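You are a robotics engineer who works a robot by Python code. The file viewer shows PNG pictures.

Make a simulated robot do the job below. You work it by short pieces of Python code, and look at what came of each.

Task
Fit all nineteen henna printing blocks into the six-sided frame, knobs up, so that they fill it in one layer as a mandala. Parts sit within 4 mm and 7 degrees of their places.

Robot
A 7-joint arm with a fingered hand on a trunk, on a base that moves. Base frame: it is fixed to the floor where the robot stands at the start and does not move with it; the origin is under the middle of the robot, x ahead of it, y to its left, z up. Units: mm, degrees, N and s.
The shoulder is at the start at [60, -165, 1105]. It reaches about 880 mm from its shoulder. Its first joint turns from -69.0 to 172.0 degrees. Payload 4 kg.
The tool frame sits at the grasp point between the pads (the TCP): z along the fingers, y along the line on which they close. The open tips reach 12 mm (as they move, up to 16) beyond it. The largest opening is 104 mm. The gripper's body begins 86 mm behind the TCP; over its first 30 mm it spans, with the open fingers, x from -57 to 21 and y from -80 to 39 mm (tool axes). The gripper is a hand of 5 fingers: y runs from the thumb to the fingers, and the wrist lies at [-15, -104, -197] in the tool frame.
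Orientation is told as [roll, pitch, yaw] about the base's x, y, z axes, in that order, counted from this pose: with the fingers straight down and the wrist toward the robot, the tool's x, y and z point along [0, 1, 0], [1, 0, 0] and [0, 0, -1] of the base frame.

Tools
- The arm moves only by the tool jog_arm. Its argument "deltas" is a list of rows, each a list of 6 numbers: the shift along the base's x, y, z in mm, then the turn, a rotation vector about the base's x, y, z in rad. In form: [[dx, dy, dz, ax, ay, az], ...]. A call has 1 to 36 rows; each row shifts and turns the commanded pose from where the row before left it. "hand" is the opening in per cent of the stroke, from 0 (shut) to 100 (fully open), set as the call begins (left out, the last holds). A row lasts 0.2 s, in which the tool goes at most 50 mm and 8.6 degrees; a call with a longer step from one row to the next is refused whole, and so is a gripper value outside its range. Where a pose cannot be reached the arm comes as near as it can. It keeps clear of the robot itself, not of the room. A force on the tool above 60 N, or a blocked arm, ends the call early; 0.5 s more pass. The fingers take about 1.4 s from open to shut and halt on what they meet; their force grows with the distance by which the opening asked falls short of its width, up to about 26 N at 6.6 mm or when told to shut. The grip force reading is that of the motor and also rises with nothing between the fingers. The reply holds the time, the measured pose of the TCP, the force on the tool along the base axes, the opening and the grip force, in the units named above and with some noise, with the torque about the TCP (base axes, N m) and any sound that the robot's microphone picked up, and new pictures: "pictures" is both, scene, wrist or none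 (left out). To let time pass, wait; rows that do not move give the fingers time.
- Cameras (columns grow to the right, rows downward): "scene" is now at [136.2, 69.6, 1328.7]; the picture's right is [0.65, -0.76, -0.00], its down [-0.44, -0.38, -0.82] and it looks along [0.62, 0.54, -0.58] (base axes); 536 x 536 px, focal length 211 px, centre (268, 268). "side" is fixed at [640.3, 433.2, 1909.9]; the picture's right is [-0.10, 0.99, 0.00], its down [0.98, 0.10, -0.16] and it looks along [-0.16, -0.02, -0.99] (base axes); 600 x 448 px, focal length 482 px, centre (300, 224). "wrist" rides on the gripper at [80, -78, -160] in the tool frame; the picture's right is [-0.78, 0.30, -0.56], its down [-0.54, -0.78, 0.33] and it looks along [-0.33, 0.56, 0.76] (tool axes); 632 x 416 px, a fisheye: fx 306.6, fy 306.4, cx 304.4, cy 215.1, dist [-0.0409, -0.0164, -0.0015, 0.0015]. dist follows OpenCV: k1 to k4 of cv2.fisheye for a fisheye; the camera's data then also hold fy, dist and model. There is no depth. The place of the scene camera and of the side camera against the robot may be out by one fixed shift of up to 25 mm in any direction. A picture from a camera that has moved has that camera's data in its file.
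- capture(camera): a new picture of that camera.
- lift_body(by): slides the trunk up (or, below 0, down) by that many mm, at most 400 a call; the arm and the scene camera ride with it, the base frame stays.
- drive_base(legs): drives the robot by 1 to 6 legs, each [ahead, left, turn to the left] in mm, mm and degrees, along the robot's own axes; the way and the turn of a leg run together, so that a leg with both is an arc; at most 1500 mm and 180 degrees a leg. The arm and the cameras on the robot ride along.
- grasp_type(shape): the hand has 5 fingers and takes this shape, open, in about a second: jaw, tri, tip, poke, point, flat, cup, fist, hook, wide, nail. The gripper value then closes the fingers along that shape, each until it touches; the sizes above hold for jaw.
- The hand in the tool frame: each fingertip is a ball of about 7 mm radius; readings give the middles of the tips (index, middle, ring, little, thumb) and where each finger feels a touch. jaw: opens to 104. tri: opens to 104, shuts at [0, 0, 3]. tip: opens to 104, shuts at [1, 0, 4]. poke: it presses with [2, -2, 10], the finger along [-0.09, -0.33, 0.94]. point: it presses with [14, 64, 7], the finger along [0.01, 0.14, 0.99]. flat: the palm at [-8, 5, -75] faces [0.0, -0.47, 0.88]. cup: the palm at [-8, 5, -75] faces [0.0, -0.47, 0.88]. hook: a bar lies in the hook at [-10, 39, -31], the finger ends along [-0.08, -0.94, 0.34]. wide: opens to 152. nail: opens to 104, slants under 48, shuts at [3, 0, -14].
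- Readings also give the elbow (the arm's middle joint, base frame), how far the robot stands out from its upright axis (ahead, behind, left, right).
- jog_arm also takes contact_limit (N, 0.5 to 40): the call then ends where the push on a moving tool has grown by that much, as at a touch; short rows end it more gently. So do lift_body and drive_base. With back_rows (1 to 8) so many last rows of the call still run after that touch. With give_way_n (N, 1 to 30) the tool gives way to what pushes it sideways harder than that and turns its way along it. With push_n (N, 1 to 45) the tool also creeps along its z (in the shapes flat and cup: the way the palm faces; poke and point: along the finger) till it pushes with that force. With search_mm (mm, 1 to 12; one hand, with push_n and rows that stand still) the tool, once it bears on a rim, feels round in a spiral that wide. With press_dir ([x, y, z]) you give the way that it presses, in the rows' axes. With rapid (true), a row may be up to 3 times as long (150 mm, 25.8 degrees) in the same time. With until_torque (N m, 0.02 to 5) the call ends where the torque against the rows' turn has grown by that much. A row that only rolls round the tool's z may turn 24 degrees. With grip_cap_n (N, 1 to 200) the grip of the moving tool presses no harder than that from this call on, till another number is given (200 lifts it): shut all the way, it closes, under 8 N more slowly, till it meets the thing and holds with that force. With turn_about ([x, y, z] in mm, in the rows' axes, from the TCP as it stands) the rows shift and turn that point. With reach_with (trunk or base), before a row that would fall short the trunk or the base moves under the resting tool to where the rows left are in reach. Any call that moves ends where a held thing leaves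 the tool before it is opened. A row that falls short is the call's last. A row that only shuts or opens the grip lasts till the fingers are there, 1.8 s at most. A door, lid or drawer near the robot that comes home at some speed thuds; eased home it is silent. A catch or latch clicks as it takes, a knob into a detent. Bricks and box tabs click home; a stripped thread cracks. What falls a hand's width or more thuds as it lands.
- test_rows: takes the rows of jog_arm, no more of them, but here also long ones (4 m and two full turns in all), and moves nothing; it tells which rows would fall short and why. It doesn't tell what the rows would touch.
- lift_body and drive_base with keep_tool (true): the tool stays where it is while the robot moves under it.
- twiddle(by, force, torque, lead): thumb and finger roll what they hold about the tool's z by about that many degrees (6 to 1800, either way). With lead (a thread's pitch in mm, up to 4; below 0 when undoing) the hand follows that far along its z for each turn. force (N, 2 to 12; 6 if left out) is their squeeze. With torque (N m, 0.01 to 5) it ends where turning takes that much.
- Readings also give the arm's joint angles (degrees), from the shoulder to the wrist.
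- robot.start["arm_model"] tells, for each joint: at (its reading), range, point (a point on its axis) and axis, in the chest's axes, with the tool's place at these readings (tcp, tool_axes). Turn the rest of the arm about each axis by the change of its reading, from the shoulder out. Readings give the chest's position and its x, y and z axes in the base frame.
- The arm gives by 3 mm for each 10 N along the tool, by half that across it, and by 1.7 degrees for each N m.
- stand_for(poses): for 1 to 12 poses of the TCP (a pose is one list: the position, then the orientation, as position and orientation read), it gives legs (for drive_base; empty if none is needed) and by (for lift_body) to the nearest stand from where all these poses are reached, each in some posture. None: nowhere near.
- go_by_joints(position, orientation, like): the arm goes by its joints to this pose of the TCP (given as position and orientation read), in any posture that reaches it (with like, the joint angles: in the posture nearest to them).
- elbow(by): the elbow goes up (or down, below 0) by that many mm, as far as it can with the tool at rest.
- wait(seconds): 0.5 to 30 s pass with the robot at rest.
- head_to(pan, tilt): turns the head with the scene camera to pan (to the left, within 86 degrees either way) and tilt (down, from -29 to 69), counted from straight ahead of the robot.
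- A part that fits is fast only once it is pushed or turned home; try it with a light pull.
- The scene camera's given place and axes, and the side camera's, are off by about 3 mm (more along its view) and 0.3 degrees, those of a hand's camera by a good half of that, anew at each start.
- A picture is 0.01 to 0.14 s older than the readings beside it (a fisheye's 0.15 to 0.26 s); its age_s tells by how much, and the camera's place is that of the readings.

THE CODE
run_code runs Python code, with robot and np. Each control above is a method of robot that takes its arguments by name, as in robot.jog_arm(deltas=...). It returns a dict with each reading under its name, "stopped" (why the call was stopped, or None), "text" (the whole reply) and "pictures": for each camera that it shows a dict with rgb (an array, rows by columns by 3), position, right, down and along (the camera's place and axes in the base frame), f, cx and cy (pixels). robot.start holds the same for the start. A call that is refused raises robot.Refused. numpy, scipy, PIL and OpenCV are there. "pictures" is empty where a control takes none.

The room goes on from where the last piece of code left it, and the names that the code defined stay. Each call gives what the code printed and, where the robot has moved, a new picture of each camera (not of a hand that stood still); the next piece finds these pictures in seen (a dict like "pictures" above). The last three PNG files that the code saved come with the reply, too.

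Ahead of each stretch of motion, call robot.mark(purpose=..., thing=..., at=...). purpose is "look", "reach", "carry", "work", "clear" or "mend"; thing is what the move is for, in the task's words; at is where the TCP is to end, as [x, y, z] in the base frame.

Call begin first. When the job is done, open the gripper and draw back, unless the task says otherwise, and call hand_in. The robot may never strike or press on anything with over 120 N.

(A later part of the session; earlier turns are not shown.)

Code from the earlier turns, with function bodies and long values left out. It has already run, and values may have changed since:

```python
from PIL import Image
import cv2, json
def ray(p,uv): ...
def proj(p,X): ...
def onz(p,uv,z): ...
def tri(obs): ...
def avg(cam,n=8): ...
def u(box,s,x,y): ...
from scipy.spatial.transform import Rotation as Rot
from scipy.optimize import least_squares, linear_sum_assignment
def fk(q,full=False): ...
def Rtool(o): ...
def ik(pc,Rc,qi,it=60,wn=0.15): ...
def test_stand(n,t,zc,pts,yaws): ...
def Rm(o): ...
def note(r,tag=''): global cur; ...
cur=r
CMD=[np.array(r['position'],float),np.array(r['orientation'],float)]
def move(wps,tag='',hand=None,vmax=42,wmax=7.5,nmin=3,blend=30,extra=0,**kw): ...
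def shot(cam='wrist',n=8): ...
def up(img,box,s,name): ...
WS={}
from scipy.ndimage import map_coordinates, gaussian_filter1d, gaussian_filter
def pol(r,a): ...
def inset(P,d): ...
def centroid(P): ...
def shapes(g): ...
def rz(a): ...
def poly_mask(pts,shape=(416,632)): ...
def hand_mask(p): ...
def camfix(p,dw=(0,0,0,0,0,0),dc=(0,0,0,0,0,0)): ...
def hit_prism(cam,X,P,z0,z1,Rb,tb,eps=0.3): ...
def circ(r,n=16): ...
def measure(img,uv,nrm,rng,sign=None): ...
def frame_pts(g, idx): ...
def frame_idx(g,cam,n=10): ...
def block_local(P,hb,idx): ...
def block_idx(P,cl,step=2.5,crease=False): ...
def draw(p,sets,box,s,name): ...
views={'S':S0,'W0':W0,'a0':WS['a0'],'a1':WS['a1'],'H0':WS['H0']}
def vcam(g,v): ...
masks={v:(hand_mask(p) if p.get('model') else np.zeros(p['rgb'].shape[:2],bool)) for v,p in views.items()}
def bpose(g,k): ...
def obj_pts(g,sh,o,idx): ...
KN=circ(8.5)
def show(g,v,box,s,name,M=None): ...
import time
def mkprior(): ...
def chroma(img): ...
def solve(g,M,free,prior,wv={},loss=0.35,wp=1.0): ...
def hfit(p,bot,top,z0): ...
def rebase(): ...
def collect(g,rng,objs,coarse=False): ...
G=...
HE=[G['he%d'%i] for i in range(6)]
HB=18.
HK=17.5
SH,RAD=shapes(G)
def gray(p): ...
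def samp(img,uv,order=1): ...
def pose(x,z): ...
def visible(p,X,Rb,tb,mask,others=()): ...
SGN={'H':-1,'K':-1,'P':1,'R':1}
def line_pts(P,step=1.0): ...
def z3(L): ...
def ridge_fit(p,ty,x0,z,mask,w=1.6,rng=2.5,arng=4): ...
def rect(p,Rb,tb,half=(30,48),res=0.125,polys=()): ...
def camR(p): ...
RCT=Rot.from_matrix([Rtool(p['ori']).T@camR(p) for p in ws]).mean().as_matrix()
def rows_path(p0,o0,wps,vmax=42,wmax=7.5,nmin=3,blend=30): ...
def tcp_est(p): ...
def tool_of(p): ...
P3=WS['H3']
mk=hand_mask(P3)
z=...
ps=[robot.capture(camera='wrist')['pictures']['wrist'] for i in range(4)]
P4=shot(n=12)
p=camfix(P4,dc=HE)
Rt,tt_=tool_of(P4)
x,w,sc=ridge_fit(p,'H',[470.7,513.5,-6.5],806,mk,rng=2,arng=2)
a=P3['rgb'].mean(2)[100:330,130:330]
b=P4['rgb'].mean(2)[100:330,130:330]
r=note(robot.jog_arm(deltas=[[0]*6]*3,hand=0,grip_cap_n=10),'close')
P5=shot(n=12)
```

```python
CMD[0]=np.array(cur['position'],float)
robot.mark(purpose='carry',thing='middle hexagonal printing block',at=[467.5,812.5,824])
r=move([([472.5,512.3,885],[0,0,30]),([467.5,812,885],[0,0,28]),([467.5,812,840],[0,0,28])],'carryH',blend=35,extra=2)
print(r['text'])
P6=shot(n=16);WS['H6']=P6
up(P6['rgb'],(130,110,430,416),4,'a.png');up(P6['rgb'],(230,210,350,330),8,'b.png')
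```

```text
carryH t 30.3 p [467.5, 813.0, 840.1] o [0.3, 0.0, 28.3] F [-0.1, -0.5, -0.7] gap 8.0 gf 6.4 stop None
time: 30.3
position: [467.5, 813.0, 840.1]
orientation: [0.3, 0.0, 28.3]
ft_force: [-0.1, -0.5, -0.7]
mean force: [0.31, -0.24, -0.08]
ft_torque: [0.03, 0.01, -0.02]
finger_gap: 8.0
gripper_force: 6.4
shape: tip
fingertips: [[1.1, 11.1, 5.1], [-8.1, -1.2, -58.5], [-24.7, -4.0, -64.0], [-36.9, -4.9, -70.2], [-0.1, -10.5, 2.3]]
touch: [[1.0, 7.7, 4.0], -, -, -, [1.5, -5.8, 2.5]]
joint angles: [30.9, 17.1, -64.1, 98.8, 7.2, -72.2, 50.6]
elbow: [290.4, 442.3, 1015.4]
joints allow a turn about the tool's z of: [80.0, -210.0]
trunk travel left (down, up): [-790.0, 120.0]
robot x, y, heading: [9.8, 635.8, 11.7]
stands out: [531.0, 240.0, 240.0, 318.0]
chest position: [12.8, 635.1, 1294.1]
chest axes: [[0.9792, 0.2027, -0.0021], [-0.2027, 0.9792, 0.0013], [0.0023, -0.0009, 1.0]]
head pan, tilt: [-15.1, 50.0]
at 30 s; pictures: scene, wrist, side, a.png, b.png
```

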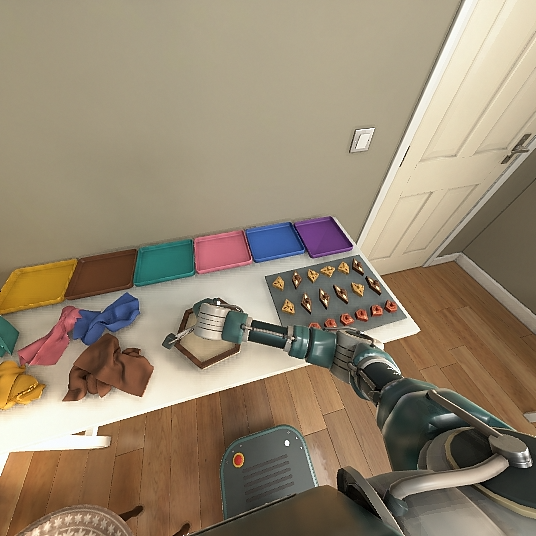

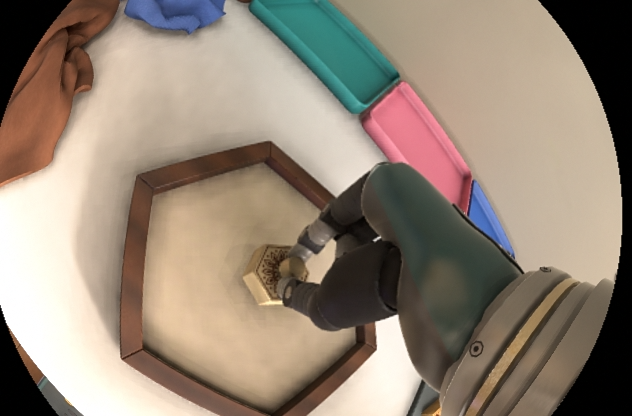

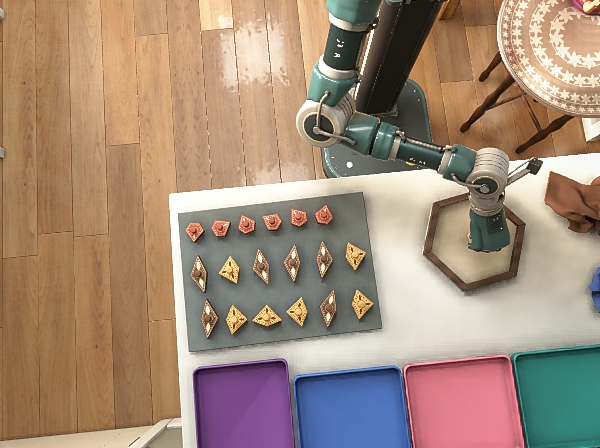

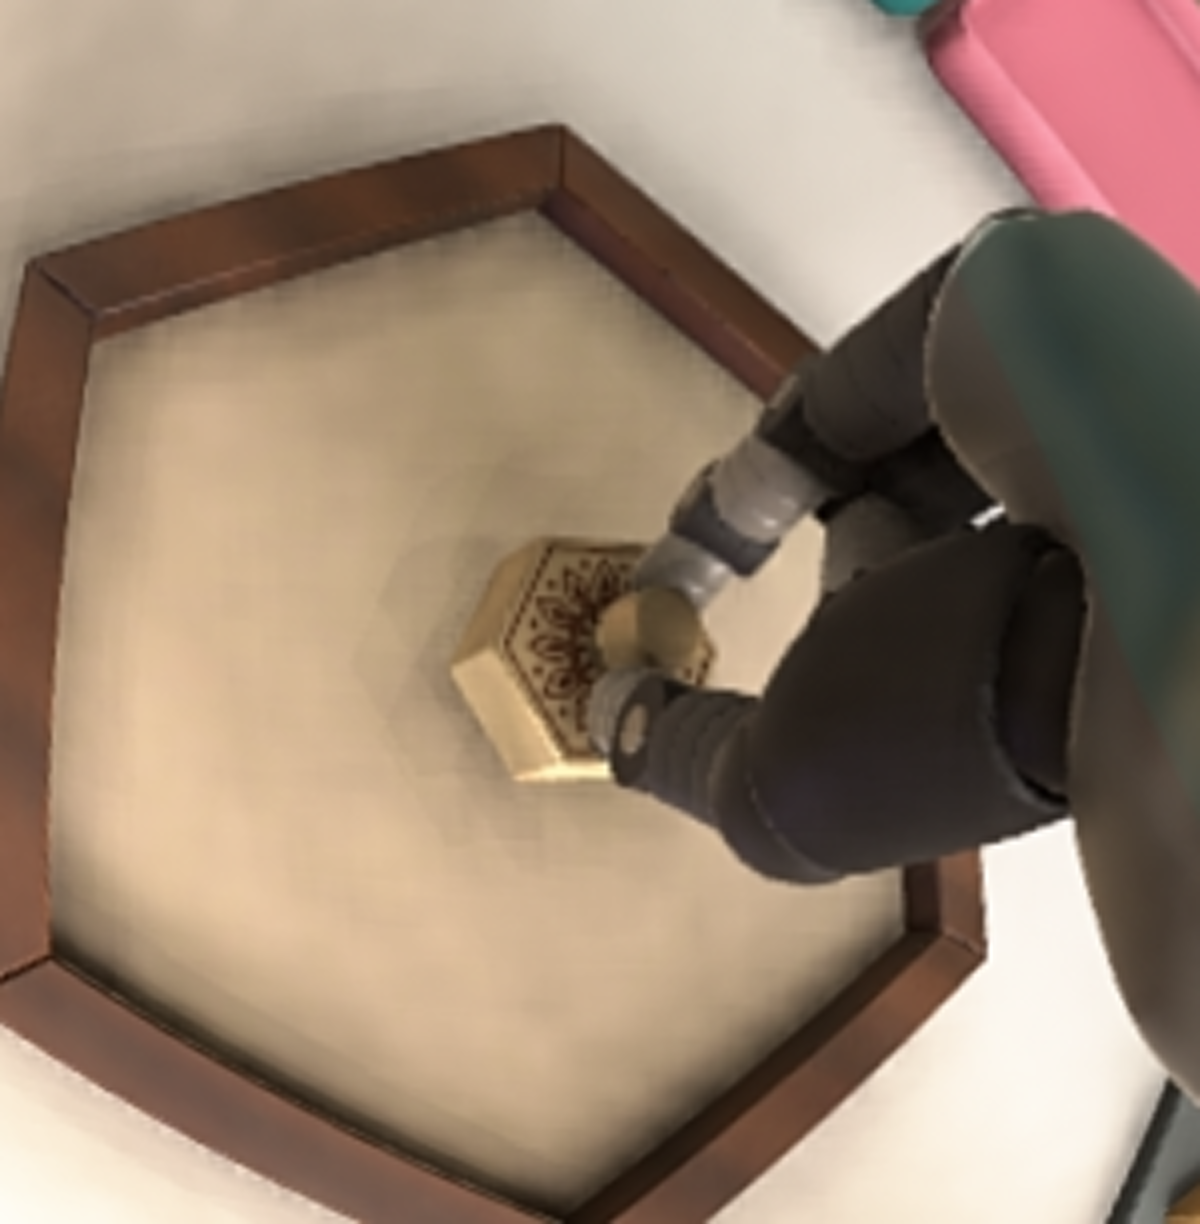

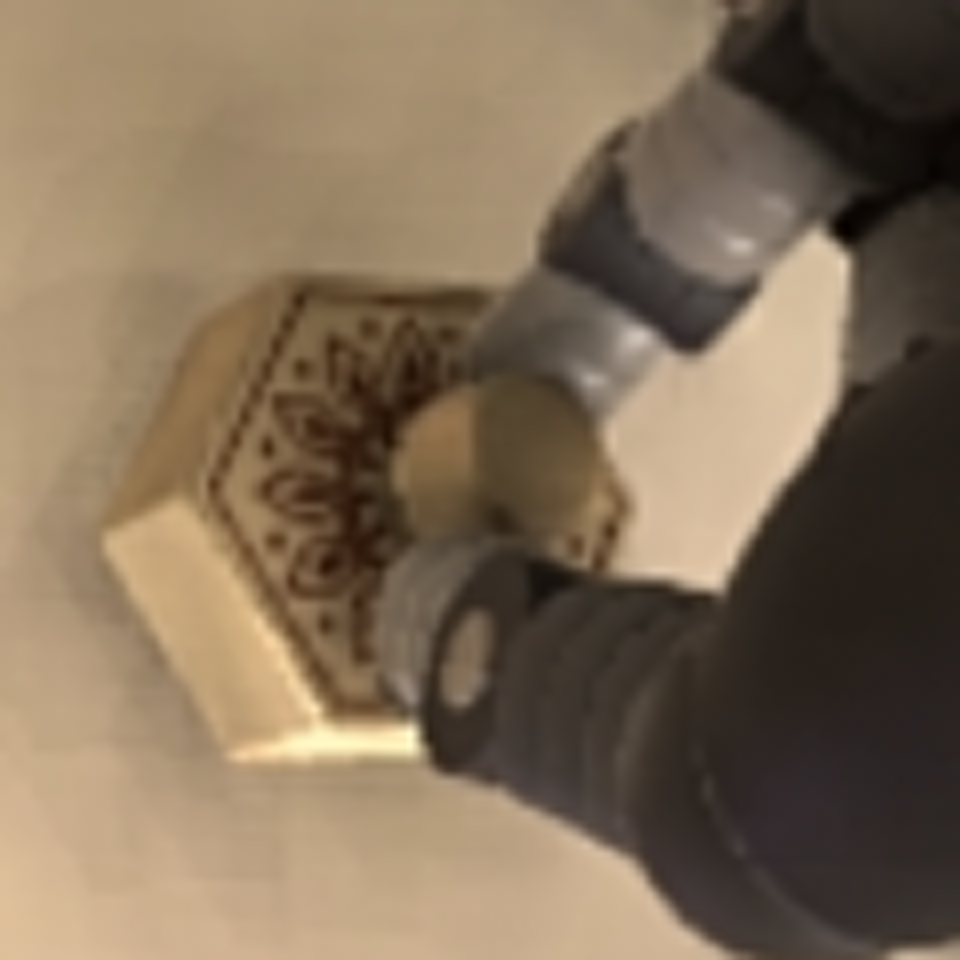

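```python
G.update(R=106.2,r0=23.4,r1=43.7,r2=66.6,d=0.8);SH,RAD=shapes(G)
def edge_report(p,ty,x,z,mask,others=()):
    Rb,tb=pose(x,z);P=SH[ty];L,N,E=line_pts(P,0.5);cl=(p['position']-tb)@Rb
    ok=visible(p,z3(L-2*N)@Rb.T+tb,Rb,tb,mask,others)&visible(p,z3(L+2*N)@Rb.T+tb,Rb,tb,mask,others)
    s=np.arange(-4,3,0.05);out=[];rgb=p['rgb'].astype(np.float32)
    for k in range(len(P)):
        m=ok&(E==k)&(np.linalg.norm(L-P[k],axis=1)>4)&(np.linalg.norm(L-P[(k+1)%len(P)],axis=1)>4)
        if m.sum()<8: out.append('   --   ');continue
        prof=np.array([samp(rgb,proj(p,z3(L[m]+N[m]*o)@Rb.T+tb)).mean(0) for o in s])
        g=prof@[.25,.5,.25];g2=gaussian_filter1d(g,8,order=2,mode='nearest')*-SGN[ty]
        i=np.argmax(g2*(s<-1)*(s>-3.2));gr=np.linalg.norm(gaussian_filter1d(prof,4,axis=0,order=1,mode='nearest'),axis=1)
        if SGN[ty]>0: gr=np.abs(gaussian_filter1d(prof[:,0]-prof[:,2],4,order=1,mode='nearest'))
        j=np.argmax(gr*(s>s[i]+1.2)*(s<1.5))
        out.append('%.2f/%.2f%s'%(s[i],s[j],'f' if (cl[:2]-P[k])@N[m][0]>0 else 's'))
    return out
for v,ty,x0 in [('H4','H',[471.8,513.5,-6]),('H2','H',[473.5,513.6,-6.4]),('H0','H',[438,520.5,25.5]),('H4','P',[453,462.4,174.7]),('H2','P',[454,462.4,174.7]),('H4','P',[463.5,404,-134.7]),('H2','P',[465,404,-134.7]),('H2','K',[538.5,541.3,109.5])]:
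    p=camfix(WS[v],dc=HE);mk=hand_mask(p)
    x,w,sc=ridge_fit(p,ty,x0,806,mk,w=2.1,rng=2,arng=2);print(v,ty,x,round(w,2),round(sc,2),edge_report(p,ty,x,806,mk))
```

```text
H4 H [471.79 513.53  -5.99] 2.02 0.32 ['-2.15/-0.10s', '-2.00/-0.00f', '-2.00/-0.75f', '   --   ', '-1.95/-0.00s', '   --   ']
H2 H [473.54 513.62  -6.03] 2.0 0.24 ['-2.10/-0.10s', '-1.95/0.05f', '-1.95/0.80f', '-2.00/0.60f', '   --   ', '   --   ']
H0 H [436.61 520.49  25.54] 2.29 0.18 ['-2.25/0.05f', '-2.40/-0.15f', '-2.20/-0.95f', '   --   ', '-4.00/-0.50s', '-2.30/-0.15s']
H4 P [452.74 462.2  175.13] 1.64 0.33 ['   --   ', '-1.65/0.50f', '-1.70/1.00s', '   --   ', '   --   ']
H2 P [451.92 460.9  175.98] 1.9 0.18 ['-1.90/1.50s', '-1.90/0.30f', '-1.90/-0.65s', '   --   ', '-1.90/1.50s']
H4 P [ 463.69  403.69 -135.23] 1.53 0.3 ['-1.75/0.20f', '-1.45/1.10f', '   --   ', '-1.55/-0.20s', '-1.50/0.85f']
H2 P [ 465.43  403.65 -135.04] 1.52 0.23 ['-1.80/0.20f', '-1.50/1.35f', '-1.50/0.40s', '-1.85/0.15s', '-1.35/0.80f']
H2 K [539.48 541.15 109.6 ] 1.8 0.05 ['   --   ', '-1.80/0.45s', '-1.75/0.75f', '   --   ']
at 30 s; pictures: none, as the robot has not moved
```

```python
RES=0.35
GR={}
def grid(ty):
    if ty not in GR:
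        hx,hy={'H':(24,24),'P':(29,23),'K':(29,34),'R':(24,46)}[ty]
        xs=np.arange(-int(hx/RES),int(hx/RES)+1)*RES;ys=np.arange(-int(hy/RES),int(hy/RES)+1)*RES
        XX,YY=np.meshgrid(xs,ys,indexing='ij');L=np.c_[XX.ravel(),YY.ravel()]
        P=inset(SH[ty],0.9);e=np.roll(P,-1,0)-P;n=np.stack([e[:,1],-e[:,0]],1)
        ins=((L@n.T-(n*P).sum(1))<=0).all(1)&(np.hypot(*L.T)>8.6)
        GR[ty]=(L,ins,XX.shape)
    return GR[ty]
def hp(p,ty,Rb,tb,ok,sm=0):
    L,ins,shp=grid(ty);v=np.zeros(len(L),np.float32)
    v[ok]=samp(gray(p),proj(p,z3(L[ok])@Rb.T+tb));v=v.reshape(shp);m=ok.reshape(shp).astype(np.float32)
    nb=lambda s: cv2.GaussianBlur(v,(0,0),s/RES)/np.maximum(cv2.GaussianBlur(m,(0,0),s/RES),1e-3)
    return ((nb(sm) if sm else v)-nb(2.0)).ravel()
def pose6(y):
    return Rot.from_rotvec(np.radians([y[3],y[4],0])).as_matrix()@rz(y[5]),np.array(y[:3],float)
def vis(p,ty,Rb,tb,mask,others=()):
    L,ins,shp=grid(ty);ok=ins.copy();ok[ins]=visible(p,z3(L[ins])@Rb.T+tb,Rb,tb,mask,others);return ok
TP={}
def make_template(ty,obs):
    L,ins,shp=grid(ty);S=np.zeros(len(L));Wt=np.zeros(len(L))
    for p,y,mask,w in obs:
        Rb,tb=pose6(y)
        for k in range(6 if ty=='H' else 1):
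            for mir in (1,-1):
                R2=Rb@rz(60*k)@np.diag([1,mir,1]);ok=vis(p,ty,R2,tb,mask)
                v=hp(p,ty,R2,tb,ok);v/=v[ok].std();S[ok]+=w*v[ok];Wt[ok]+=w
    TP[ty]=(S/np.maximum(Wt,1e-9),Wt>0)
    return (np.clip(TP[ty][0]*40+128,0,255)*(Wt>0)).reshape(shp)[::-1,::-1].astype(np.uint8)
def tfit(p,ty,y0,mask,sig=(5,5,1e-3,1e-3,1e-3,10),rng=2.0,arng=4,others=(),extra=None,ymean=None):
    y0=np.array(y0,float);T,tm=TP[ty];L,ins,shp=grid(ty);sig=np.array(sig,float)
    ym=y0.copy() if ymean is None else np.array(ymean,float)
    ok=vis(p,ty,*pose6(y0),mask,others)&tm
    if ok.sum()<500: return y0,0,ok.sum()
    y=y0.copy()
    if rng>0:
        m=tm.reshape(shp).astype(np.float32)
        Ts=(cv2.GaussianBlur((T*tm).reshape(shp).astype(np.float32),(0,0),0.5/RES)).ravel()
        idx=np.flatnonzero(ok)[::3];g=gray(p)
        gs=cv2.GaussianBlur(g,(0,0),0.6)-cv2.GaussianBlur(g,(0,0),3.0);t=Ts[idx]-Ts[idx].mean();t/=np.linalg.norm(t);best=-9
        for a in np.arange(-arng,arng+.01,1.5 if ty in'KR' else 2):
            Rb,tb=pose6(y0+[0,0,0,0,0,a]);X=z3(L[idx])@Rb.T+tb;uv=proj(p,X);jx=proj(p,X+[1,0,0])-uv;jy=proj(p,X+[0,1,0])-uv
            for dx in np.arange(-rng,rng+.01,0.5):
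                for dy in np.arange(-rng,rng+.01,0.5):
                    v=samp(gs,uv+dx*jx+dy*jy);v=v-v.mean();c=v@t/np.linalg.norm(v)
                    if c>best: best=c;y=y0+[dx,dy,0,0,0,a]
    fr=np.flatnonzero(sig>0.01)
    for it in range(2):
        ok=vis(p,ty,*pose6(y),mask,others)&tm;t=T[ok]-T[ok].mean();t/=t.std()
        def res(d):
            z=y.copy();z[fr]+=d;v=hp(p,ty,*pose6(z),ok)[ok].astype(float);v=(v-v.mean())/v.std()
            out=[(v-t)*0.25,((z-ym)/sig)[fr]]
            if extra is not None: out.append(extra(z))
            return np.concatenate(out)
        d=np.zeros(len(fr))
        for k in range(5):
            r0=res(d);J=np.stack([(res(d+0.15*e)-res(d-0.15*e))/0.3 for e in np.eye(len(fr))],1)
            st=-np.linalg.lstsq(J,r0,rcond=None)[0];d+=1.3*st
            if np.abs(st).max()<0.01:break
        y[fr]+=d
    v=hp(p,ty,*pose6(y),ok)[ok]
    return y,float(np.corrcoef(v,T[ok])[0,1]),int(ok.sum())
pH4=camfix(WS['H4'],dc=HE);pH2=camfix(WS['H2'],dc=HE)
im=make_template('H',[(pH4,[471.79,513.53,806,0,0,-5.99],hand_mask(pH4),1),(pH2,[473.54,513.62,806,0,0,-6.03],hand_mask(pH2),0.4)])
Image.fromarray(cv2.resize(im,None,fx=5,fy=5,interpolation=cv2.INTER_CUBIC)).save('a.png')
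t0=time.time()
print(tfit(pH4,'H',[471,513,806,0,0,-4],hand_mask(pH4)),time.time()-t0)
print(tfit(pH4,'H',[471,513,806,0,0,-4],hand_mask(pH4),sig=(5,5,5,10,10,10)))
def held_mask(p):
    m=hand_mask(p).astype(np.uint8)
    m|=poly_mask([(287,255),(296,243),(300,236),(312,224),(335,205),(340,240),(315,262),(305,268),(290,262)])
    m|=poly_mask([(276,282),(284,275),(298,277),(325,282),(330,325),(312,322),(283,308),(276,297)])
    return m>0
for v,y0 in [('H5',[472,514,806,0,0,-4]),('H6',[467.5,814,826,0,0,-5])]:
    p=camfix(WS[v],dc=HE);mk=held_mask(p);Rt,tt_=tool_of(WS[v])
    for sig in [(5,5,1e-3,1e-3,1e-3,10),(5,5,0.5,5,5,10)]:
        y,c,n=tfit(p,'H',y0,mk,sig=sig);print(v,y,c,n,Rt.T@(y[:3]-tt_),tt_)
im=p['rgb'].copy(); im[mk]=im[mk]*0.7+[0,0,60]; up(im,(230,200,350,330),7,'b.png')
```

```text
(array([471.8 , 513.55, 806.  ,   0.  ,   0.  ,  -6.15]), 0.90710266549574, 4267) 0.27145862579345703
(array([471.87, 513.53, 805.9 ,  -0.28,   0.03,  -6.25]), 0.9073129975605694, 4282)
H5 [472.65 514.86 806.     0.     0.    -3.56] 0.8914954521260955 3332 [ 1.48  1.07 15.06] [472.45 513.01 821.06]
H5 [472.53 514.82 806.09  -0.85   0.92  -4.08] 0.8996839590086952 3324 [ 1.5   0.95 14.97] [472.45 513.01 821.06]
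H6 [467.47 815.63 826.     0.     0.    -3.5 ] 0.872854329689172 3326 [ 1.91  0.96 15.08] [467.51 813.45 841.07]
H6 [467.19 815.6  826.11  -0.78   2.36  -4.33] 0.9008123793966956 3322 [ 2.01  0.7  14.97] [467.51 813.45 841.07]
at 30 s; pictures: a.png, b.png
```

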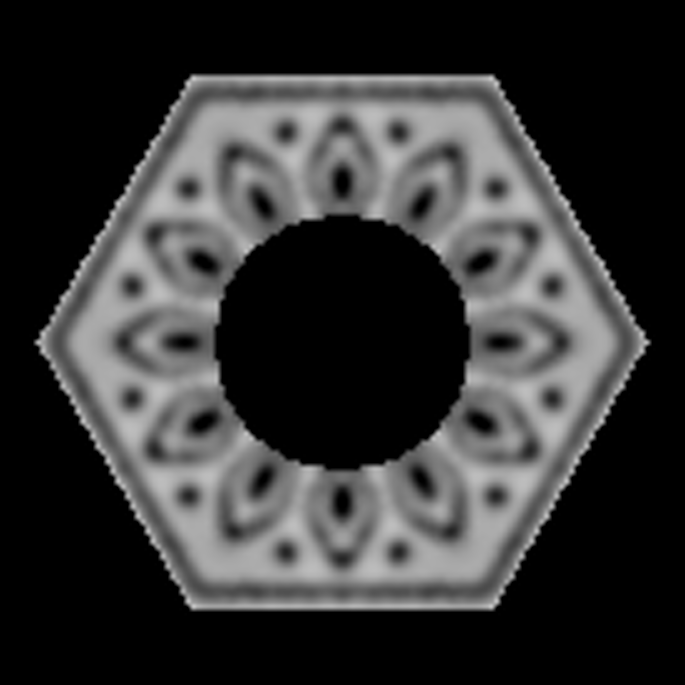

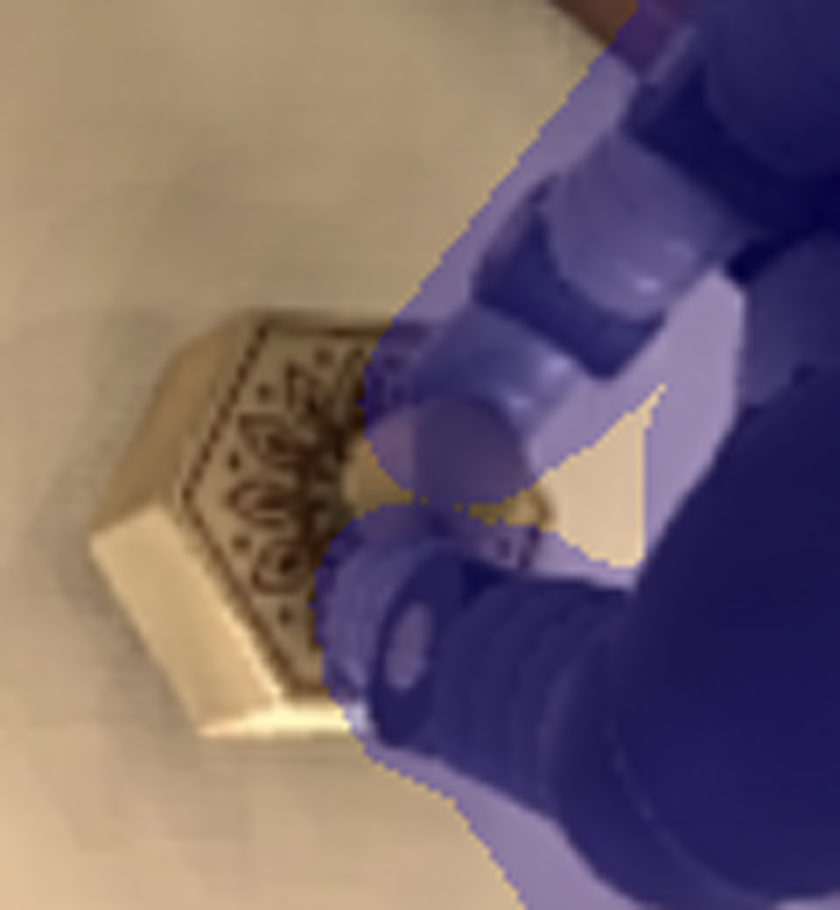

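```python
def held_mask(p):
    m=poly_mask([(632,416),(632,270),(600,262),(520,262),(455,198),(400,158),(372,160),(333,184),(331,200),(318,210),(305,224),(295,234),(294,243),(286,252),(286,259),(304,266),(316,254),(328,244),(332,262),(321,280),(303,279),(296,275),(283,275),(276,283),(275,297),(282,308),(310,318),(322,334),(362,330),(394,322),(405,365),(438,394),(436,416)])
    dark=(p['rgb'].max(2)<6).astype(np.uint8); dark=cv2.dilate(cv2.morphologyEx(dark,cv2.MORPH_OPEN,np.ones((7,7),np.uint8)),np.ones((9,9),np.uint8))
    m=m|dark; m[:3]=1;m[-3:]=1;m[:,:3]=1;m[:,-3:]=1
    return m>0
for v in ('H4','H6'):
    views[v]=WS[v];masks[v]=hand_mask(WS[v])
    for i in range(6): G[v+'_%d'%i]=0.
def frame_idx(g,cam,n=24):
    out=[]
    for k in range(6):
        nv=pol(1,g['fa']+60*k+30); dd=(cam[:2]-[g['fx'],g['fy']])@nv
        for s in np.linspace(0.06,0.94,n):
            out.append([k,1,0 if dd>g['Ao'] else 1,s]); out.append([k,0,0 if dd<g['Ai'] else 1,s])
    return np.array(out)
fo={v:['F'] for v in ('a0','a1','H0','H2','H4','H6')}
prf={}
for v in fo:
    for i in range(6): prf[v+'_%d'%i]=(0,(0.6 if i<3 else 0.1)*(1 if v in('H4','H6','a0') else 2.5))
for i in range(6): prf['he%d'%i]=(HE[i],1e-3 if i<3 else 0.1)
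free=['fx','fy','fa','Ai','Ao','zf','hw']+list(prf)
G2=dict(G)
for rng in (3,1.5,1.0):
    M=collect(G2,rng,fo);G2,s=solve(G2,M,free,prf,wp=0);print(s.cost)
print({k:round(float(G2[k]),2) for k in free})
show(G2,'H6',(110,130,400,416),4,'a.png',M)
```

```text
55.10344884157352
42.42868809314172
36.368089784095226
{'fx': 468.15, 'fy': 813.39, 'fa': 52.48, 'Ai': 92.35, 'Ao': 107.44, 'zf': 791.81, 'hw': 11.38, 'a0_0': 0.0, 'a0_1': -0.17, 'a0_2': -0.01, 'a0_3': -0.05, 'a0_4': -0.01, 'a0_5': 0.01, 'a1_0': 1.03, 'a1_1': -0.87, 'a1_2': -0.23, 'a1_3': -0.02, 'a1_4': -0.01, 'a1_5': 0.04, 'H0_0': 1.02, 'H0_1': 0.93, 'H0_2': 1.58, 'H0_3': 0.03, 'H0_4': -0.07, 'H0_5': -0.09, 'H2_0': -0.88, 'H2_1': -0.38, 'H2_2': -0.3, 'H2_3': 0.05, 'H2_4': 0.18, 'H2_5': -0.0, 'H4_0': -0.02, 'H4_1': -0.02, 'H4_2': -0.02, 'H4_3': 0.01, 'H4_4': 0.01, 'H4_5': -0.01, 'H6_0': -0.16, 'H6_1': 0.24, 'H6_2': -0.14, 'H6_3': 0.02, 'H6_4': -0.02, 'H6_5': 0.02, 'he0': -0.12, 'he1': -0.39, 'he2': 0.04, 'he3': -0.02, 'he4': 0.23, 'he5': -0.31}
at 30 s; pictures: a.png
```

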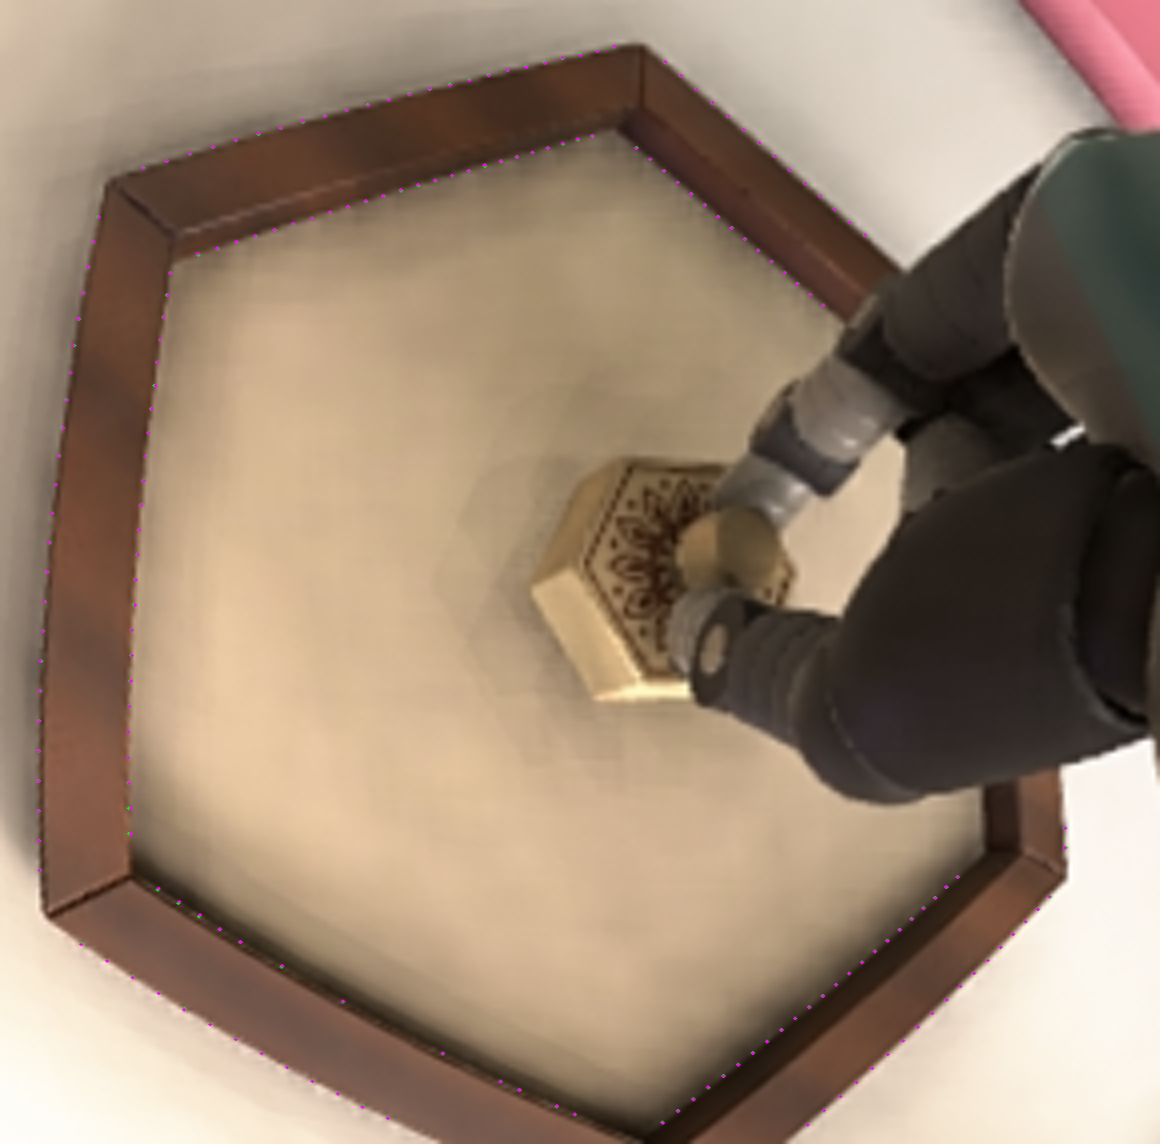

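```python
FR={k:G2[k] for k in ['fx','fy','fa','Ai','Ao','zf','hw']}
HE=[G2['he%d'%i] for i in range(6)]
PLACED={}
def solids(skip=None):
    out=[]
    for k,y in PLACED.items():
        if k==skip: continue
        Rb,tb=pose6(y);out+=[(SH[k[0]],-HB,0,Rb,tb),(KN,0,HK,Rb,tb)]
    return out
def locate(P,mask,others=(),sp=(0.8,0.12),verbose=True):
    p0=camfix(P,dc=HE);d=np.zeros(6);H,Wd=mask.shape;sg=np.array([sp[0]]*3+[sp[1]]*3)
    for rng in (3,1.5,1.0):
        p=camfix(p0,dw=d);idx=frame_idx(FR,p['position'],30);X=frame_pts(FR,idx);i2=idx.copy();i2[:,-1]+=0.01
        uv=proj(p,X);t=proj(p,frame_pts(FR,i2))-uv;t/=np.linalg.norm(t,axis=1)[:,None];n=np.stack([-t[:,1],t[:,0]],1)
        ok=(uv[:,0]>5)&(uv[:,0]<Wd-6)&(uv[:,1]>5)&(uv[:,1]<H-6)
        md=cv2.dilate(mask.astype(np.uint8),np.ones((7,7),np.uint8))>0
        ok[ok]&=~md[uv[ok,1].round().astype(int),uv[ok,0].round().astype(int)]
        for Pp,z0,z1,R2,t2 in others: ok&=~hit_prism(p['position'],X,Pp,z0,z1,R2,t2,-3)
        off,st=measure(P['rgb'],uv[ok],n[ok],rng);gd=st>6
        Xo=X[ok][gd];no=n[ok][gd];uo=(uv[ok]+n[ok]*off[:,None])[gd]
        def res(d):
            e=((proj(camfix(p0,dw=d),Xo)-uo)*no).sum(1)
            return np.r_[np.sign(e)*np.sqrt(np.log1p((e/0.3)**2))*0.7,d/sg]
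        s=least_squares(res,d);d=s.x
    p=camfix(p0,dw=d);e=((proj(p,Xo)-uo)*no).sum(1)
    if verbose: print('  cam corr',d,'n',len(e),'mad %.2f'%np.median(np.abs(e)))
    p['dbg']=(proj(p,Xo),uo)
    return p
RHE=Rot.from_rotvec(np.radians(HE[3:])).as_matrix()
def tool_true(p):
    "tool pose from a corrected camera"
    Rc=camR(p)@RHE.T;Rt=Rc@RCT.T
    return Rt,p['position']-Rc@np.array(HE[:3])-Rt@np.array([79.4,-78.4,-160.])
def bottom_term(p,ty,y,mask,others=()):
    Rb,tb=pose6(y);P=SH[ty];idx=block_idx(P,(p['position']-tb)@Rb,1.5);idx=idx[idx[:,1]==0]
    L=block_local(P,HB,idx);i2=idx.copy();i2[:,-1]+=0.01
    uv=proj(p,L@Rb.T+tb);t=proj(p,block_local(P,HB,i2)@Rb.T+tb)-uv;t/=np.linalg.norm(t,axis=1)[:,None];n=np.stack([-t[:,1],t[:,0]],1)
    i3=idx.copy();i3[:,1]=1;wd=np.abs(((proj(p,block_local(P,HB,i3)@Rb.T+tb)-uv)*n).sum(1))
    ok=visible(p,L@Rb.T+tb,Rb,tb,mask,others)&(wd>3.5)
    if ok.sum()<4: return None,None
    off,st=measure(p['rgb'],uv[ok],n[ok],1.6);gd=st>4
    if gd.sum()<4: return None,None
    L=L[ok][gd];uo=(uv[ok]+n[ok]*off[:,None])[gd];n=n[ok][gd]
    def f(z):
        Rb,tb=pose6(z);e=((proj(p,L@Rb.T+tb)-uo)*n).sum(1)
        return np.sign(e)*np.sqrt(np.log1p((e/0.4)**2))*0.8
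    return f,uo
def outline(p,ty,y,bottom=True):
    Rb,tb=pose6(y);P=SH[ty];L,N,E=line_pts(P,1.5);X=z3(L)
    if bottom:
        cl=(p['position']-tb)@Rb;fr=((cl[:2]-L)*N).sum(1)>0;X=np.vstack([X,z3(L[fr])-[0,0,HB]])
    return proj(p,X@Rb.T+tb)
def held(P,ty,Lb,pic='a.png',rng=2.0,arng=4,useb=True):
    """Lb: (R,t) of the block in the tool frame, prior"""
    mk=held_mask(P);p=camfix(P,dc=HE);Rt,t=tool_true(p)
    p=locate(P,mk,solids()+[(SH[ty],-HB,0,Rt@Lb[0],t+Rt@Lb[1])]);Rt,t=tool_true(p)
    y0=to6(Rt@Lb[0],t+Rt@Lb[1])
    y,c,n=tfit(p,ty,y0,mk,sig=(3,3,0.4,3,3,8),rng=rng,arng=arng);print('  top only',y,round(c,2),n)
    f,uo=bottom_term(p,ty,y,mk,solids()) if useb else (None,None)
    if f is not None:
        y,c,n=tfit(p,ty,y,mk,sig=(3,3,0.4,3,3,8),rng=0,extra=f,ymean=y0);print('  +bottom ',y,round(c,2),n,len(uo))
    Rb,tb=pose6(y);Ln=(Rt.T@Rb,Rt.T@(tb-t));print('  in tool',Ln[1],'tool',t)
    if pic: draw(p,[(outline(p,ty,y),(0,255,0))],(190,180,390,380),5,pic)
    return p,y,(Rt,t),Ln
def to6(Rb,tb):
    zb=Rb[:,2];ax=np.cross([0,0,1],zb);rv=ax/max(np.linalg.norm(ax),1e-9)*np.arccos(np.clip(zb[2],-1,1))
    Rz=Rot.from_rotvec(-rv).as_matrix()@Rb
    return np.r_[tb,np.degrees(rv[:2]),np.degrees(np.arctan2(Rz[1,0],Rz[0,0]))]
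def correction(y,tool,des,level=1.0):
    """new commanded pose that brings the held block from y to des"""
    des=np.array(des,float);des[3:5]=(1-level)*y[3:5]
    Rb,tb=pose6(y);Rd,td=pose6(des);dR=Rd@Rb.T;Rt,t=tool
    dt=td+dR@(t-tb)-t
    o=(Rot.from_matrix(dR)*Rm(CMD[1])).as_euler('xyz',degrees=True)
    print('  shift',dt,'turn',np.degrees(Rot.from_matrix(dR).as_rotvec()))
    return CMD[0]+dt,o
p=camfix(P6,dc=HE);Rt,t=tool_true(p)
Lb=(Rt.T@rz(-4),np.array([1.9,0.9,15.0]))
p,y,tool,Lb=held(P6,'H',Lb)
ZP=FR['zf']+HB
des=np.array([FR['fx'],FR['fy'],ZP+3,0,0,FR['fa']-60])
pn,on=correction(y,tool,des)
r=move([(pn,on)],'lowH',vmax=8,extra=2,nmin=4)
P7=shot(n=12);WS['H7']=P7
p,y,tool,Lb=held(P7,'H',Lb,'b.png',rng=1,arng=2)
print(y-des)
```

```text
cam corr [-0.28  0.27 -0.21  0.01 -0.05  0.03] n 244 mad 0.08
  top only [467.2  815.98 825.98  -0.77   1.91  -4.07] 0.89 3578
  +bottom  [467.13 815.99 826.07  -0.73   2.15  -4.11] 0.89 3579 24
  in tool [ 2.02  0.76 14.88] tool [467.38 813.81 840.95]
  shift [  0.33  -2.77 -13.29] turn [ 0.66 -2.17 -3.4 ]
lowH t 31.7 p [467.5, 809.7, 827.2] o [-0.4, -2.0, 24.5] F [0.3, 0.6, -0.4] gap 7.9 gf 6.3 stop None
  cam corr [-0.19  1.29 -1.45 -0.   -0.04 -0.  ] n 242 mad 0.09
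  top only [467.26 812.86 812.79  -0.46   0.18  -7.9 ] 0.89 3577
  +bottom  [467.25 812.83 812.86  -1.07   0.16  -8.12] 0.89 3569 22
  in tool [ 2.    0.73 14.8 ] tool [466.88 810.58 827.64]
[-0.91 -0.56  0.05 -1.07  0.16 -0.6 ]
at 32 s; pictures: scene, wrist, side, a.png, b.png
```

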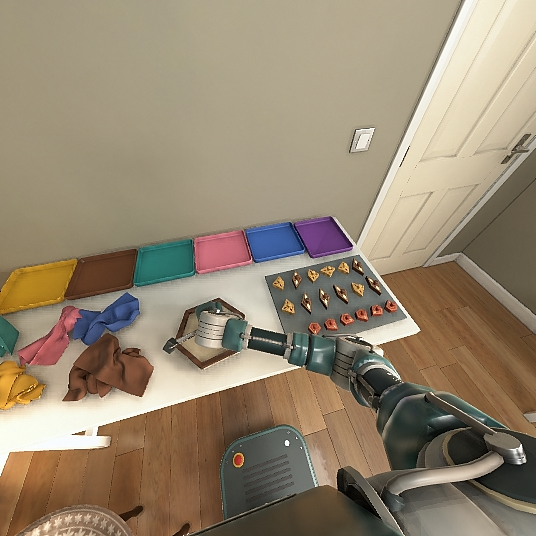

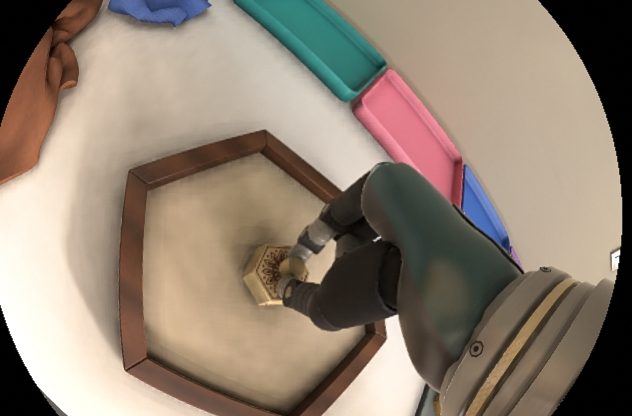

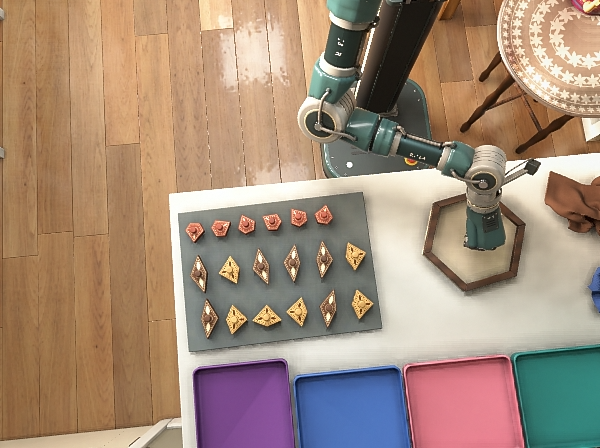

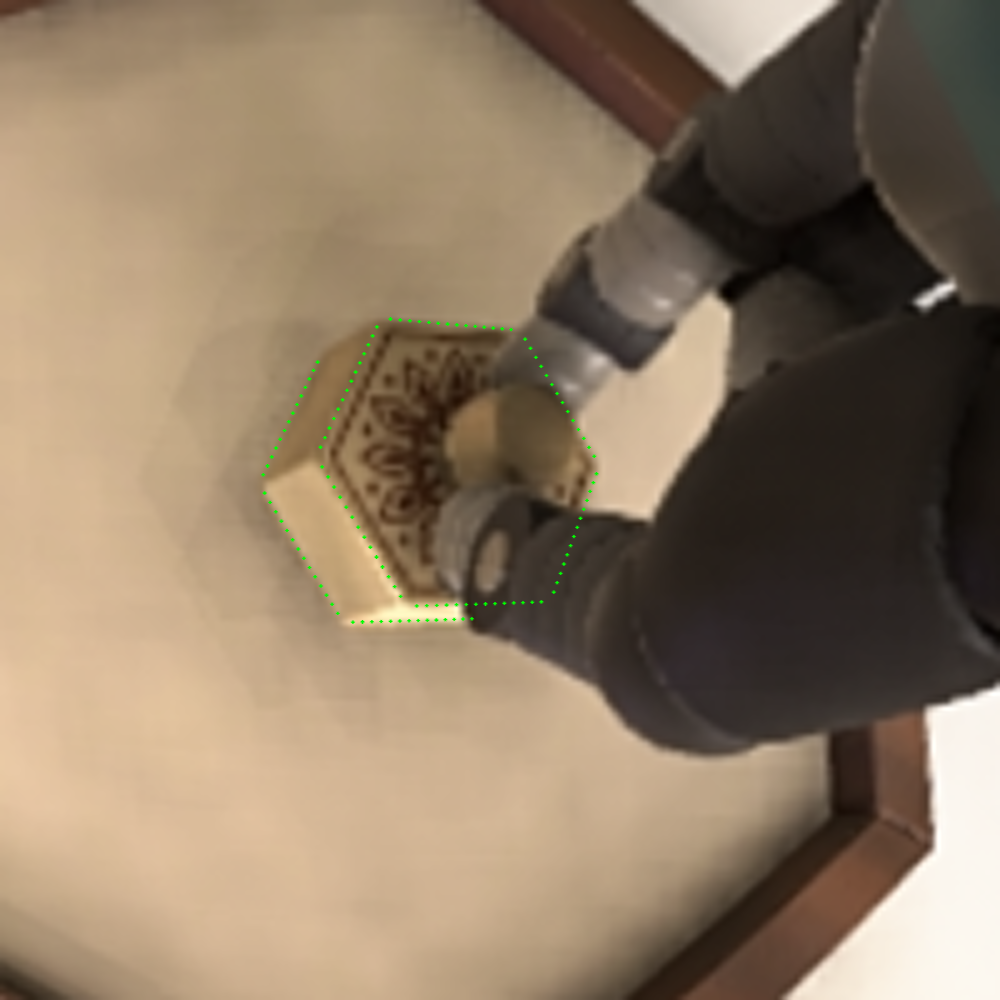

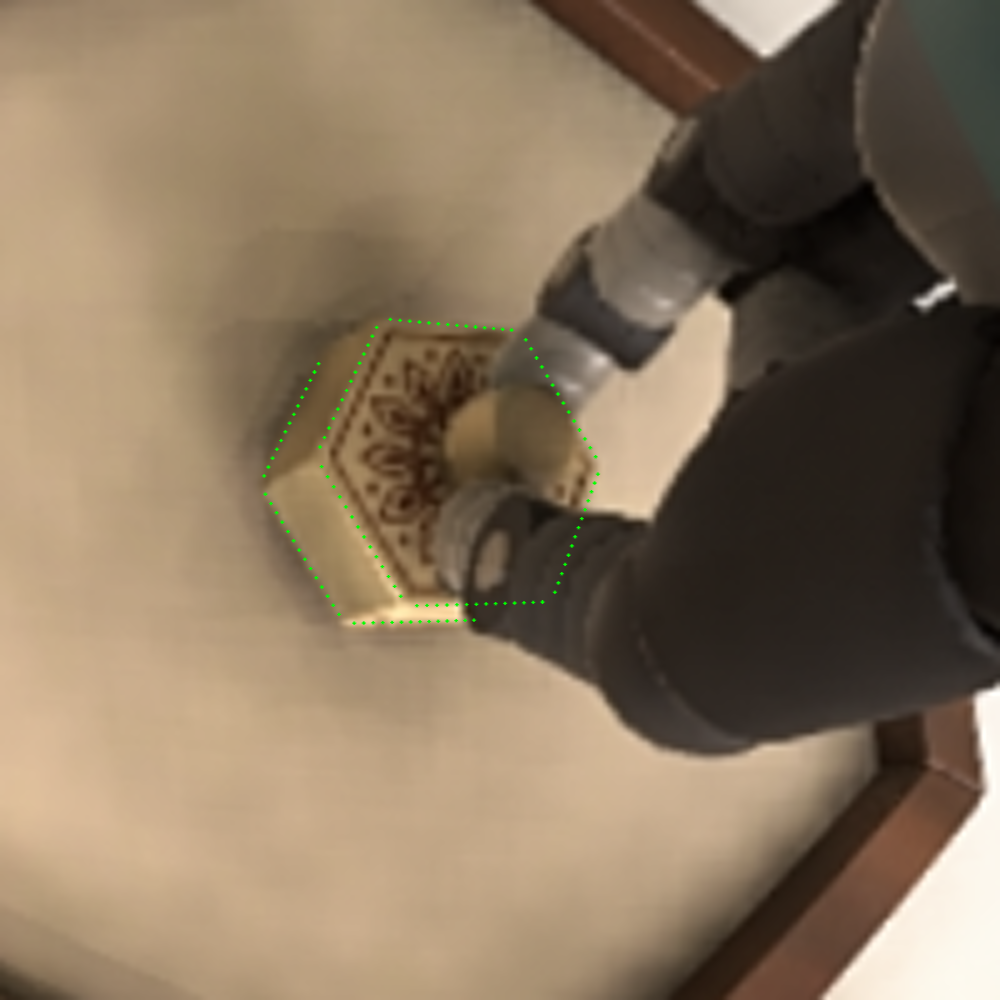

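```python
des=np.array([FR['fx'],FR['fy'],ZP-0.4,0,0,FR['fa']-60])
pn,on=correction(y,tool,des,level=0.6)
mid=np.r_[pn[:2],pn[2]+2.0]
r=move([(mid,on),(pn,on)],'setH',vmax=1.5,blend=0.5,extra=2,nmin=4,contact_limit=4)
print(r['text'])
P8=shot(n=12);WS['H8']=P8
p,y,tool,Lb=held(P8,'H',Lb,None,rng=1,arng=2)
print(y-des)
```

```text
shift [ 0.91  0.39 -3.48] turn [ 0.64 -0.09  0.6 ]
setH t 33.3 p [469.9, 810.1, 824.2] o [0.0, -2.2, 25.0] F [-0.6, 0.6, -0.5] gap 6.9 gf 6.3 stop None
time: 33.3
position: [469.9, 810.1, 824.2]
orientation: [0.0, -2.2, 25.0]
ft_force: [-0.6, 0.6, -0.5]
mean force: [-0.12, -0.22, 0.13]
ft_torque: [0.0, 0.01, 0.0]
finger_gap: 6.9
gripper_force: 6.3
shape: tip
fingertips: [[1.1, 11.1, 5.1], [-8.1, -1.2, -58.5], [-24.7, -4.0, -64.0], [-36.9, -4.9, -70.2], [1.1, -11.4, 3.2]]
touch: [[1.6, 7.9, 4.5], -, -, -, [1.7, -6.2, 4.2]]
joint angles: [28.4, 16.7, -64.3, 97.3, 1.5, -70.2, 54.5]
elbow: [275.8, 440.3, 1008.2]
joints allow a turn about the tool's z of: [70.0, -210.0]
trunk travel left (down, up): [-790.0, 120.0]
robot x, y, heading: [9.8, 635.8, 11.7]
stands out: [527.0, 240.0, 240.0, 317.0]
chest position: [12.7, 635.1, 1294.1]
chest axes: [[0.9792, 0.2027, -0.002], [-0.2027, 0.9792, 0.0013], [0.0023, -0.0009, 1.0]]
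head pan, tilt: [-15.1, 50.0]
  cam corr [-0.41  1.01 -0.21  0.02 -0.03 -0.01] n 237 mad 0.10
  top only [468.22 813.61 809.27   0.8   -0.82  -9.4 ] 0.88 3670
  +bottom  [468.37 813.54 809.24  -0.54  -1.54  -9.63] 0.87 3678 22
  in tool [ 2.43  0.9  14.82] tool [468.08 810.68 824.01]
[ 0.22  0.15 -0.17 -0.54 -1.54 -2.12]
at 33 s; pictures: scene, wrist, side
```

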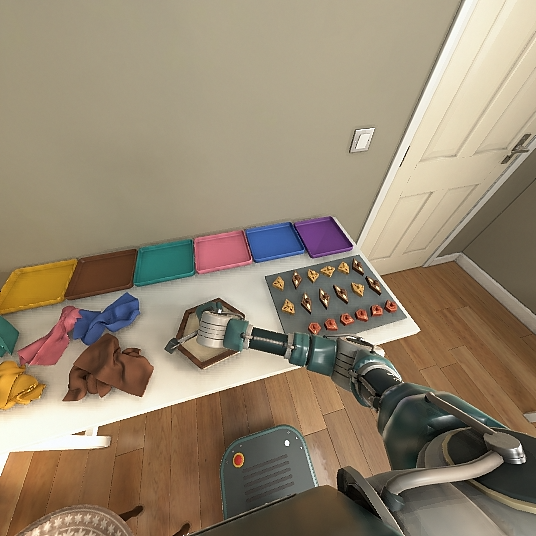

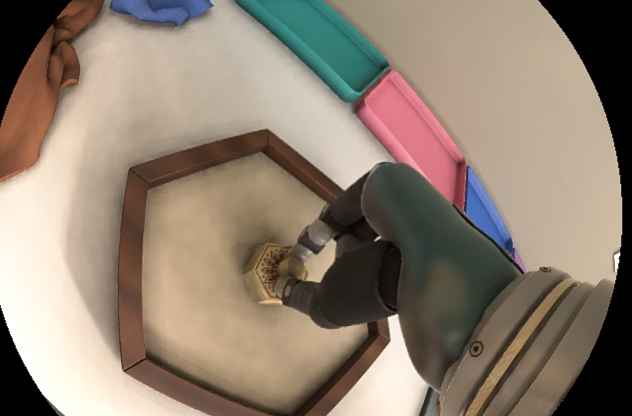

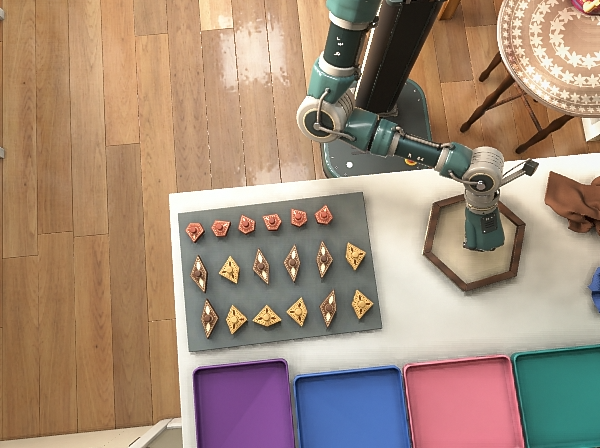

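```python
draw(p,[(outline(p,'H',y),(0,255,0))],(230,220,340,330),8,'a.png')
des=np.array([FR['fx'],FR['fy'],y[2]-1.6,0,0,FR['fa']-60])
pn,on=correction(y,tool,des,level=0.5)
r=move([(pn,on)],'setH',vmax=1.0,extra=2,nmin=4,contact_limit=3)
print(r['text'])
P9=shot(n=12);WS['H9']=P9
p,y,tool,Lb=held(P9,'H',Lb,None,rng=1,arng=2)
print(y-des)
draw(p,[(outline(p,'H',y),(0,255,0))],(230,220,340,330),8,'b.png')
```

```text
shift [ 0.09 -0.21 -1.61] turn [0.23 0.79 2.11]
time: 36.1
position: [469.0, 810.4, 822.8]
orientation: [0.8, -2.1, 27.2]
ft_force: [-0.3, 0.0, 0.5]
mean force: [0.07, 0.05, 1.24]
ft_torque: [0.01, -0.01, -0.03]
finger_gap: 9.0
gripper_force: 5.4
shape: tip
fingertips: [[1.1, 11.1, 5.1], [-7.8, -2.3, -58.9], [-24.8, -4.6, -63.8], [-35.6, -5.3, -69.2], [0.1, -11.6, 2.8]]
touch: [[2.1, 6.7, 3.7], -, -, -, [2.1, -6.2, 3.2]]
joint angles: [28.8, 17.5, -64.3, 97.2, 3.6, -68.3, 52.7]
elbow: [283.9, 439.9, 1010.6]
joints allow a turn about the tool's z of: [80.0, -210.0]
trunk travel left (down, up): [-789.0, 121.0]
robot x, y, heading: [9.8, 635.8, 11.7]
stands out: [528.0, 240.0, 240.0, 322.0]
chest position: [12.7, 635.0, 1294.1]
chest axes: [[0.9792, 0.2027, -0.002], [-0.2027, 0.9792, 0.0014], [0.0023, -0.0009, 1.0]]
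head pan, tilt: [-15.1, 50.0]
stopped in row 6: the force on the tool changed by as much as was asked; the commanded pose now lies on the row's line, as far along as the tool got
setH t 36.1 p [469.0, 810.4, 822.8] o [0.8, -2.1, 27.2] F [-0.3, 0.0, 0.5] gap 9.0 gf 5.4 stop stopped in row 6: the force on the tool changed by as much as was asked; the commanded pose now lies on the row's line, as far along as the tool got
time: 36.1
position: [469.0, 810.4, 822.8]
orientation: [0.8, -2.1, 27.2]
ft_force: [-0.3, 0.0, 0.5]
mean force: [0.07, 0.05, 1.24]
ft_torque: [0.01, -0.01, -0.03]
finger_gap: 9.0
gripper_force: 5.4
shape: tip
fingertips: [[1.1, 11.1, 5.1], [-7.8, -2.3, -58.9], [-24.8, -4.6, -63.8], [-35.6, -5.3, -69.2], [0.1, -11.6, 2.8]]
touch: [[2.1, 6.7, 3.7], -, -, -, [2.1, -6.2, 3.2]]
joint angles: [28.8, 17.5, -64.3, 97.2, 3.6, -68.3, 52.7]
elbow: [283.9, 439.9, 1010.6]
joints allow a turn about the tool's z of: [80.0, -210.0]
trunk travel left (down, up): [-789.0, 121.0]
robot x, y, heading: [9.8, 635.8, 11.7]
stands out: [528.0, 240.0, 240.0, 322.0]
chest position: [12.7, 635.0, 1294.1]
chest axes: [[0.9792, 0.2027, -0.002], [-0.2027, 0.9792, 0.0014], [0.0023, -0.0009, 1.0]]
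head pan, tilt: [-15.1, 50.0]
stopped in row 6: the force on the tool changed by as much as was asked; the commanded pose now lies on the row's line, as far along as the tool got
  cam corr [-0.47  0.94 -0.38 -0.02  0.04 -0.1 ] n 227 mad 0.09
  top only [468.69 813.24 808.16  -0.49  -0.46  -8.5 ] 0.89 3633
  +bottom  [468.73 813.19 808.14  -1.24  -0.61  -8.75] 0.88 3643 31
  in tool [ 2.15  0.68 14.75] tool [468.72 810.6  822.83]
[ 0.58 -0.2   0.5  -1.24 -0.61 -1.24]
at 36 s; pictures: scene, wrist, side, a.png, b.png
```

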